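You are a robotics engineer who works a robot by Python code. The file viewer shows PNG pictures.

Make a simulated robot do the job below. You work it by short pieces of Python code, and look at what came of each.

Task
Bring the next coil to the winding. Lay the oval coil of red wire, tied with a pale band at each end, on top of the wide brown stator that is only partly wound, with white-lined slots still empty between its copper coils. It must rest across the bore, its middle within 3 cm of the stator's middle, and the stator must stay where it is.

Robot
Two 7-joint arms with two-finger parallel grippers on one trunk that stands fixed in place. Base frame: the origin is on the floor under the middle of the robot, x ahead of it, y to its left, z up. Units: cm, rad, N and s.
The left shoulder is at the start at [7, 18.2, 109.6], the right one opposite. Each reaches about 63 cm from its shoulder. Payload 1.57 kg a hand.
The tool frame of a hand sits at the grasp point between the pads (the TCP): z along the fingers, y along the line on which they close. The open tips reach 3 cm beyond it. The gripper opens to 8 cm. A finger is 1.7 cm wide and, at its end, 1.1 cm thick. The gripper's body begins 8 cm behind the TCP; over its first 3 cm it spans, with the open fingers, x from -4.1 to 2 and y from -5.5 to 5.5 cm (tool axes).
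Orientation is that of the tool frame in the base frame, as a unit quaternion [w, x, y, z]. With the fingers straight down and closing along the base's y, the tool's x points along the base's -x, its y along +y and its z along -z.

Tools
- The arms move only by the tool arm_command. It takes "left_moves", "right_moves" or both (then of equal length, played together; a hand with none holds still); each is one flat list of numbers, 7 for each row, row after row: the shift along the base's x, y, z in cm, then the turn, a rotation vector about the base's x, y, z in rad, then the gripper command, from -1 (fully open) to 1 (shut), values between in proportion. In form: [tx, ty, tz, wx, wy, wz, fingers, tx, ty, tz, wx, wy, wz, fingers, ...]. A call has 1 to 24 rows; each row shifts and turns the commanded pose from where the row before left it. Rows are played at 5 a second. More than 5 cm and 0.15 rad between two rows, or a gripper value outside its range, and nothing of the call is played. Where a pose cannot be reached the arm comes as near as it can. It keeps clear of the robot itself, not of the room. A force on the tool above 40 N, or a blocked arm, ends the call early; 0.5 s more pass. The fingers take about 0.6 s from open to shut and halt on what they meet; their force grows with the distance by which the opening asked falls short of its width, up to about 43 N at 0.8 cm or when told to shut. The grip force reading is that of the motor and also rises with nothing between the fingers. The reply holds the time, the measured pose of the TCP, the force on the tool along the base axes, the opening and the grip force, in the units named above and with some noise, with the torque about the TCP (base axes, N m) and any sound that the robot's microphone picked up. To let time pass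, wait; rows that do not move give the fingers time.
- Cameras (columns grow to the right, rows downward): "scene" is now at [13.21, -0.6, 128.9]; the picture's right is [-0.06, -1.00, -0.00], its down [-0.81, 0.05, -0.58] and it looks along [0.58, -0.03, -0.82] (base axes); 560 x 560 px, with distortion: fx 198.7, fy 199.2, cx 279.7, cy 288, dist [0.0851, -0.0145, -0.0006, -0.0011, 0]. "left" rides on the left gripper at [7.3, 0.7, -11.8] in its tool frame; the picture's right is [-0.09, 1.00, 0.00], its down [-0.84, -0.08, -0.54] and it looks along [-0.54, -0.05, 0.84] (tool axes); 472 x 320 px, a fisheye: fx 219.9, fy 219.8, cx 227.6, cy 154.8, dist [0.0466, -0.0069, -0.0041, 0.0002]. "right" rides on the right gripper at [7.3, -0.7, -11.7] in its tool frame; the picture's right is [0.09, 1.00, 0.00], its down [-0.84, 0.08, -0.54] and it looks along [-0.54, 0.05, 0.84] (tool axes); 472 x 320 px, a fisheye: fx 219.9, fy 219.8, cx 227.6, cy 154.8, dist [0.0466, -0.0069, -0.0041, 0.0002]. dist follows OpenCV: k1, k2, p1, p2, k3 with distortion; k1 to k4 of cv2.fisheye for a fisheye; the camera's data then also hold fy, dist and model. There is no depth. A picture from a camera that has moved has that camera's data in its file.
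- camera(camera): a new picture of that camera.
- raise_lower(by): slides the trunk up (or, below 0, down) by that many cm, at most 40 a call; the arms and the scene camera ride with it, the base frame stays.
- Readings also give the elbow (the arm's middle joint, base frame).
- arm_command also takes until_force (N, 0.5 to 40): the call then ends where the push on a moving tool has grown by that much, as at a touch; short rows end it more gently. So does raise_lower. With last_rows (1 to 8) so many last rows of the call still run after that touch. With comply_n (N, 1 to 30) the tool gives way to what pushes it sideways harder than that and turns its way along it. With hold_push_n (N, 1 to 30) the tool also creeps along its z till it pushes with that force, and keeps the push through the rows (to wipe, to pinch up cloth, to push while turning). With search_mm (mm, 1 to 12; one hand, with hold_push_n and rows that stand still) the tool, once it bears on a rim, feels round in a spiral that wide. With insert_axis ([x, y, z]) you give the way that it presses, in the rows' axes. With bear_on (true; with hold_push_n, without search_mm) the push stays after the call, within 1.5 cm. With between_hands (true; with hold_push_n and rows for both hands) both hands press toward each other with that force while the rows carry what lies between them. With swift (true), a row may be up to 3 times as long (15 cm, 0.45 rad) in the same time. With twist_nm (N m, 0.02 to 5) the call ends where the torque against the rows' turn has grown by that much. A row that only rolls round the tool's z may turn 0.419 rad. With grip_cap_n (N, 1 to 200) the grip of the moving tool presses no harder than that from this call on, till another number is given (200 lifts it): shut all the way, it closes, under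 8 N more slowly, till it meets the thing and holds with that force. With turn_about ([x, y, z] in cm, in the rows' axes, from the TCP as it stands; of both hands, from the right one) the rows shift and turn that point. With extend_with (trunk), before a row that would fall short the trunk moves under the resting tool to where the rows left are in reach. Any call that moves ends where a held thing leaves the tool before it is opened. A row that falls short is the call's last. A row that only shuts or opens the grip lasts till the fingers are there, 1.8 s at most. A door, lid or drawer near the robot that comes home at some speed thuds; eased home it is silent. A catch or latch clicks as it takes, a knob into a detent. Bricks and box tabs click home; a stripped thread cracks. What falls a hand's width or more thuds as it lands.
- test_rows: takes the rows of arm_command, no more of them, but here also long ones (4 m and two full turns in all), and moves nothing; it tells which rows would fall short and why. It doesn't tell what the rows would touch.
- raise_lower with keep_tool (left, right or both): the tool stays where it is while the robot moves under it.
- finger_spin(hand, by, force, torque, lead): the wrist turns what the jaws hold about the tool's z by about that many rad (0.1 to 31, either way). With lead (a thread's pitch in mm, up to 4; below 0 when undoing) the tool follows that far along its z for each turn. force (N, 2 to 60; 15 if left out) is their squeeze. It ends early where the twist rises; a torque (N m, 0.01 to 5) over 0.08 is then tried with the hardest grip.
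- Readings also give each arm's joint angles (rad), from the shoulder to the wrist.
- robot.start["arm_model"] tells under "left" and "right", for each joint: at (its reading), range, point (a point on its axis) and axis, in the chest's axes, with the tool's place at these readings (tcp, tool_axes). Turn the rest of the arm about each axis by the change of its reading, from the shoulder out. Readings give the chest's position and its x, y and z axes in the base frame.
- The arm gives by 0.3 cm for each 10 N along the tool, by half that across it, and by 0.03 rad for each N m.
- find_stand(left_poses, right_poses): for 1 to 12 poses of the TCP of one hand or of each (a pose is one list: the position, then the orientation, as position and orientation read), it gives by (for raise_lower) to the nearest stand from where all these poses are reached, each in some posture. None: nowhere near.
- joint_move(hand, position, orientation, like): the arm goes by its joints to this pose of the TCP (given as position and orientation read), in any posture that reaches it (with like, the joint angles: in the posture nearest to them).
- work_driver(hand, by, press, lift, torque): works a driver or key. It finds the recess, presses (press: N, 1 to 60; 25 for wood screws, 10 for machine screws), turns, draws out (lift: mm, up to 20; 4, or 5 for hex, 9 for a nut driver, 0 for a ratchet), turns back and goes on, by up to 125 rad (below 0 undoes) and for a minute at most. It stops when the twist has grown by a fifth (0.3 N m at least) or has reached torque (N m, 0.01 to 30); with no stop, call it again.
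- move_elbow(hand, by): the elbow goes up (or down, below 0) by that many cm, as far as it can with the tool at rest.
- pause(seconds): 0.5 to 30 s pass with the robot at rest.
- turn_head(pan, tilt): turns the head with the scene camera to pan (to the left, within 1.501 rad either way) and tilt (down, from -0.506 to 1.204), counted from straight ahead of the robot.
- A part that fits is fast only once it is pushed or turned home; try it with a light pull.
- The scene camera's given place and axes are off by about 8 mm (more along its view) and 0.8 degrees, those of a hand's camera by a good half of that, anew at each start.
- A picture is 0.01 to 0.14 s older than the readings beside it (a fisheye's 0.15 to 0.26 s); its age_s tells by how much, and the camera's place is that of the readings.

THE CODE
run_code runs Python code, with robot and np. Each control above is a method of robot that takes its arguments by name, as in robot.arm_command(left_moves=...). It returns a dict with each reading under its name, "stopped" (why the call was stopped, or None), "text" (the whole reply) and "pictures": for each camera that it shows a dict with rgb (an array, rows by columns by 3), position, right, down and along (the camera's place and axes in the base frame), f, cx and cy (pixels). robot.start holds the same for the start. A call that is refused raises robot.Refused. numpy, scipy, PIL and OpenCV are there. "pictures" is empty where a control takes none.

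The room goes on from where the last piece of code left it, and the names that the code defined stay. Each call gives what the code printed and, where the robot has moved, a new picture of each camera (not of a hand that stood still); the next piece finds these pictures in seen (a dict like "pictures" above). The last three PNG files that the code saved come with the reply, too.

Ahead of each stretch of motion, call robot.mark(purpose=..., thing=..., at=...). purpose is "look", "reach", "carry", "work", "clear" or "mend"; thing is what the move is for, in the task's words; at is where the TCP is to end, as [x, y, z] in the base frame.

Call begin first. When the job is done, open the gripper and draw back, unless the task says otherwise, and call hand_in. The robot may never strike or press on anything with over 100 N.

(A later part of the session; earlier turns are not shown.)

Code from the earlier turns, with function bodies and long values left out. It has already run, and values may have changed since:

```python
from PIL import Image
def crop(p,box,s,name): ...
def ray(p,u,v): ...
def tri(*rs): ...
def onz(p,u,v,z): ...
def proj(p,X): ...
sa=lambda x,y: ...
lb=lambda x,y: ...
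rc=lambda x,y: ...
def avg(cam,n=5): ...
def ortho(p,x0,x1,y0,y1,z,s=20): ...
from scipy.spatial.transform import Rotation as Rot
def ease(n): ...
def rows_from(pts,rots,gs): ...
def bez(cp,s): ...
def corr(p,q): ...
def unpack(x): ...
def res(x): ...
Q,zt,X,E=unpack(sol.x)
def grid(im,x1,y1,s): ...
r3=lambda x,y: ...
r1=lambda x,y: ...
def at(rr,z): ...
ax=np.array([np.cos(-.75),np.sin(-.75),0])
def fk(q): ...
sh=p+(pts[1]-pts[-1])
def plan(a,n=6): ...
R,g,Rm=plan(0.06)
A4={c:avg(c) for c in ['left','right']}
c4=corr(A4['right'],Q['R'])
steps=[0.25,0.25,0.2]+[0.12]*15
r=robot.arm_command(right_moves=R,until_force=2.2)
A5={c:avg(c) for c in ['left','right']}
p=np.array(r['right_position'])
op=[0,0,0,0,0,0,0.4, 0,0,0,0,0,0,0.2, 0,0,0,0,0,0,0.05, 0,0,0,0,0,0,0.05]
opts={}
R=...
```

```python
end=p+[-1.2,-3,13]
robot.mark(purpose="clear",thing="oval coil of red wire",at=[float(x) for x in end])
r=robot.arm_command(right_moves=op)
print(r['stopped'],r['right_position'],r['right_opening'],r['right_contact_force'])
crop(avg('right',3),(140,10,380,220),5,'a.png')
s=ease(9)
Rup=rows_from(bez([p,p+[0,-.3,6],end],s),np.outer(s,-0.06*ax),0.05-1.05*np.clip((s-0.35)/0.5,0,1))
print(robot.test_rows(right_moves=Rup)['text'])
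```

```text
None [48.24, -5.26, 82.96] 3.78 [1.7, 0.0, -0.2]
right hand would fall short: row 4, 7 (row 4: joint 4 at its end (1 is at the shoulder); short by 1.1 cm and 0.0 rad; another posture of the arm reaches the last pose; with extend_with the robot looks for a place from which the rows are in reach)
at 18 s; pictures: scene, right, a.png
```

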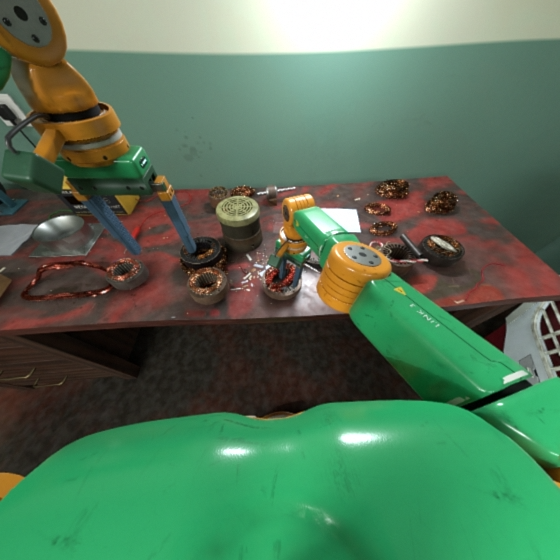

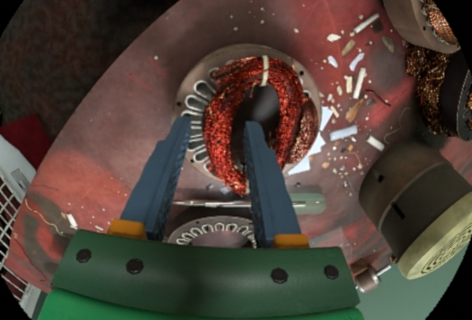

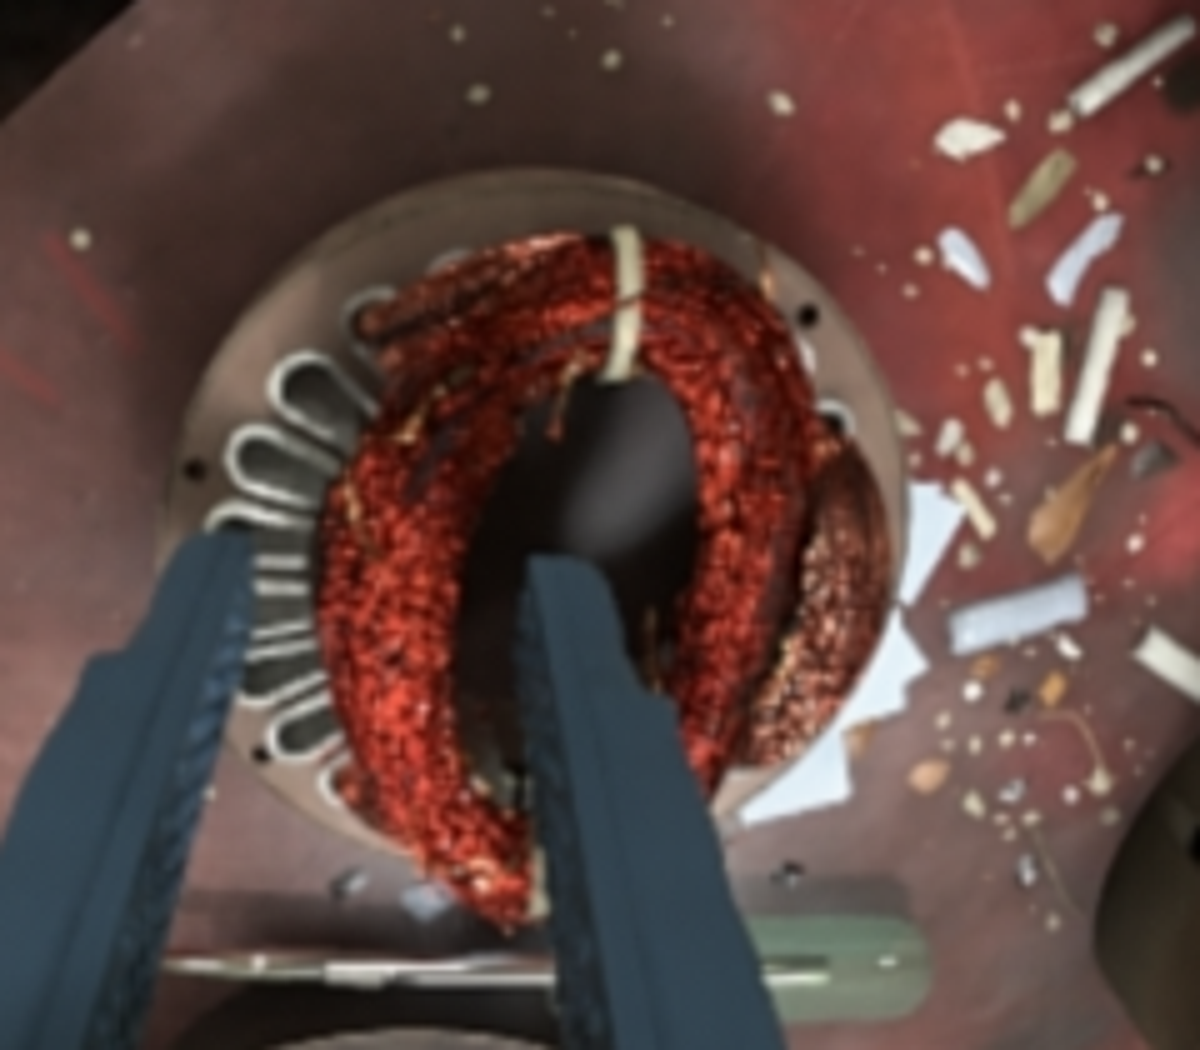

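```python
p=np.array([48.45,-5.33,83.0])
wv=np.array([-0.131,-0.025,21.])
D=np.linalg.norm(p+Rot.from_rotvec(0.06*ax).apply(wv)-sh)
s=ease(10)
tl=0.06-0.04*s
P_=[]
for si,a in zip(s,tl):
    q_=p+[0,0,13*si]
    w_=q_+Rot.from_rotvec(a*ax).apply(wv)-sh
    h=np.linalg.norm(w_[:2]);hn=np.sqrt((D-0.1*si)**2-w_[2]**2)
    q_[:2]+=w_[:2]/h*(hn-h);P_.append(q_)
P_=np.array(P_);print(D,P_-p)
Rup=rows_from(P_,np.outer(tl,ax),0.05-1.05*np.clip((s-0.36)/0.5,0,1))
t=robot.test_rows(right_moves=Rup)['text'];print(t)
if 'every row' in t:
    robot.mark(purpose="clear",thing="oval coil of red wire",at=[float(x) for x in P_[-1]])
    r=robot.arm_command(right_moves=Rup)
    print(r['text'])
    A6={c:avg(c) for c in ['scene','left','right']}
    c6=corr(A6['right'],Q['R']);l6=corr(A6['left'],Q['L']);s6=corr(A6['scene'],Q['S'])
    ims=[grid(ortho(c,42,58,-11,5,z,32),58,5,32) for c,z in [(c6,78.8),(c6,80.8),(l6,80.8),(s6,80.8)]]
    Image.fromarray(np.vstack([np.hstack(ims[:2]),np.hstack(ims[2:])])).save('a.png')
    crop(A6['scene'],(170,180,410,330),5,'b.png')
```

```text
42.200225339420136 [[ 0.     0.     0.   ]
 [ 0.021  0.006  0.364]
 [ 0.062  0.019  1.352]
 [ 0.082  0.025  2.808]
 [ 0.04   0.012  4.576]
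 [-0.086 -0.026  6.5  ]
 [-0.297 -0.09   8.424]
 [-0.567 -0.173 10.192]
 [-0.843 -0.258 11.648]
 [-1.059 -0.325 12.636]
 [-1.144 -0.352 13.   ]]
every row is in reach
time: 20.5
left_position: [39.84, 18.25, 105.01]
left_orientation: [-0.001, 0.0, 1.0, 0.001]
left_contact_force: [-0.9, 0.5, -0.5]
left_ft_torque: [0.01, 0.0, 0.0]
left_opening: 7.99
left_finger_force: 0.0
left_joint angles: [2.122, 0.607, -1.717, 1.281, 1.958, -1.864, 0.698]
left_elbow: [23.38, 28.53, 119.36]
right_position: [47.26, -5.71, 96.05]
right_orientation: [0.002, 0.363, 0.932, 0.01]
right_contact_force: [-0.1, -0.7, -0.8]
right_ft_torque: [0.0, 0.02, -0.03]
right_opening: 7.97
right_finger_force: 0.2
right_joint angles: [1.761, -0.29, -1.326, 0.005, -1.747, 1.735, -2.096]
right_elbow: [26.7, -10.09, 113.8]
right joints allow a turn about the tool's z of: [0.0, 0.0]
trunk travel left (down, up): [-73.4, 20.6]
chest position: [0.38, 0.08, 109.71]
chest axes: [[1.0, 0.0, -0.0035], [0.0, 1.0, -0.0009], [0.0035, 0.0009, 1.0]]
head pan, tilt: [-0.058, 0.951]
at 20 s; pictures: scene, right, a.png, b.png
```

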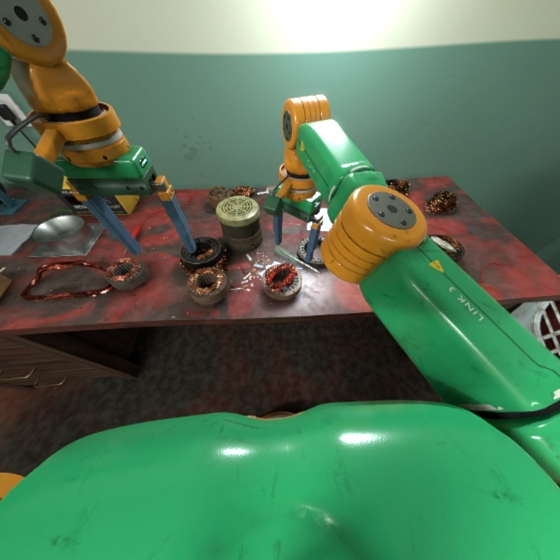

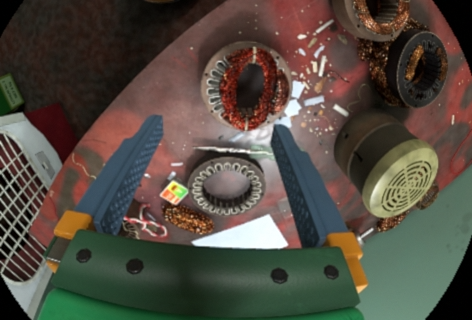

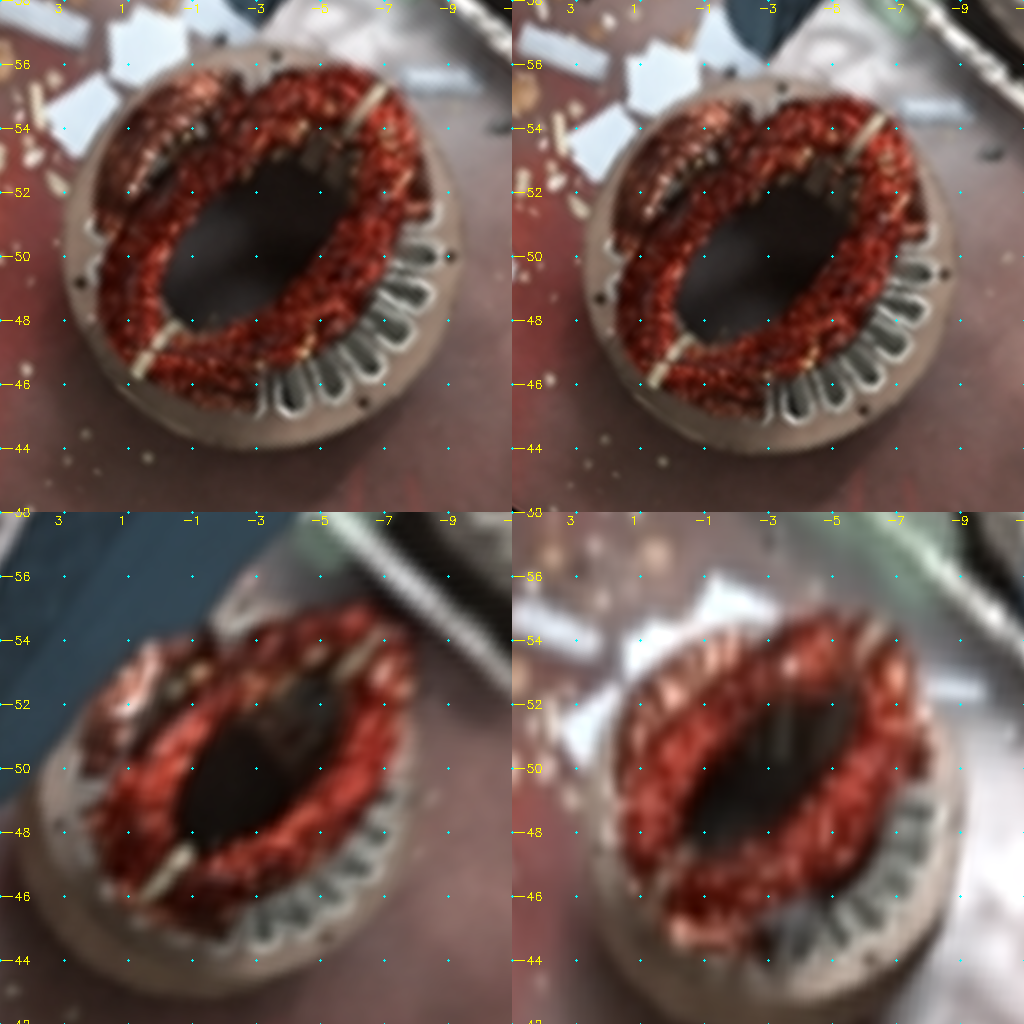

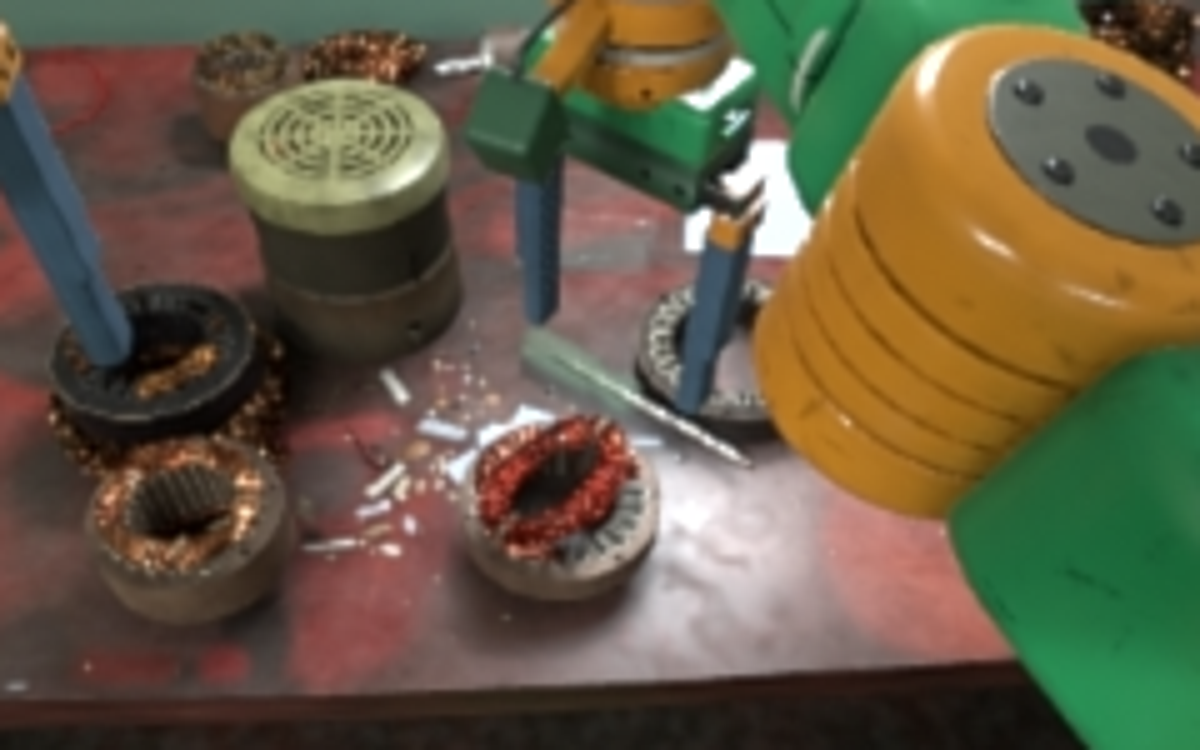

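Request:
hand_in()

```text
Handed in.
```

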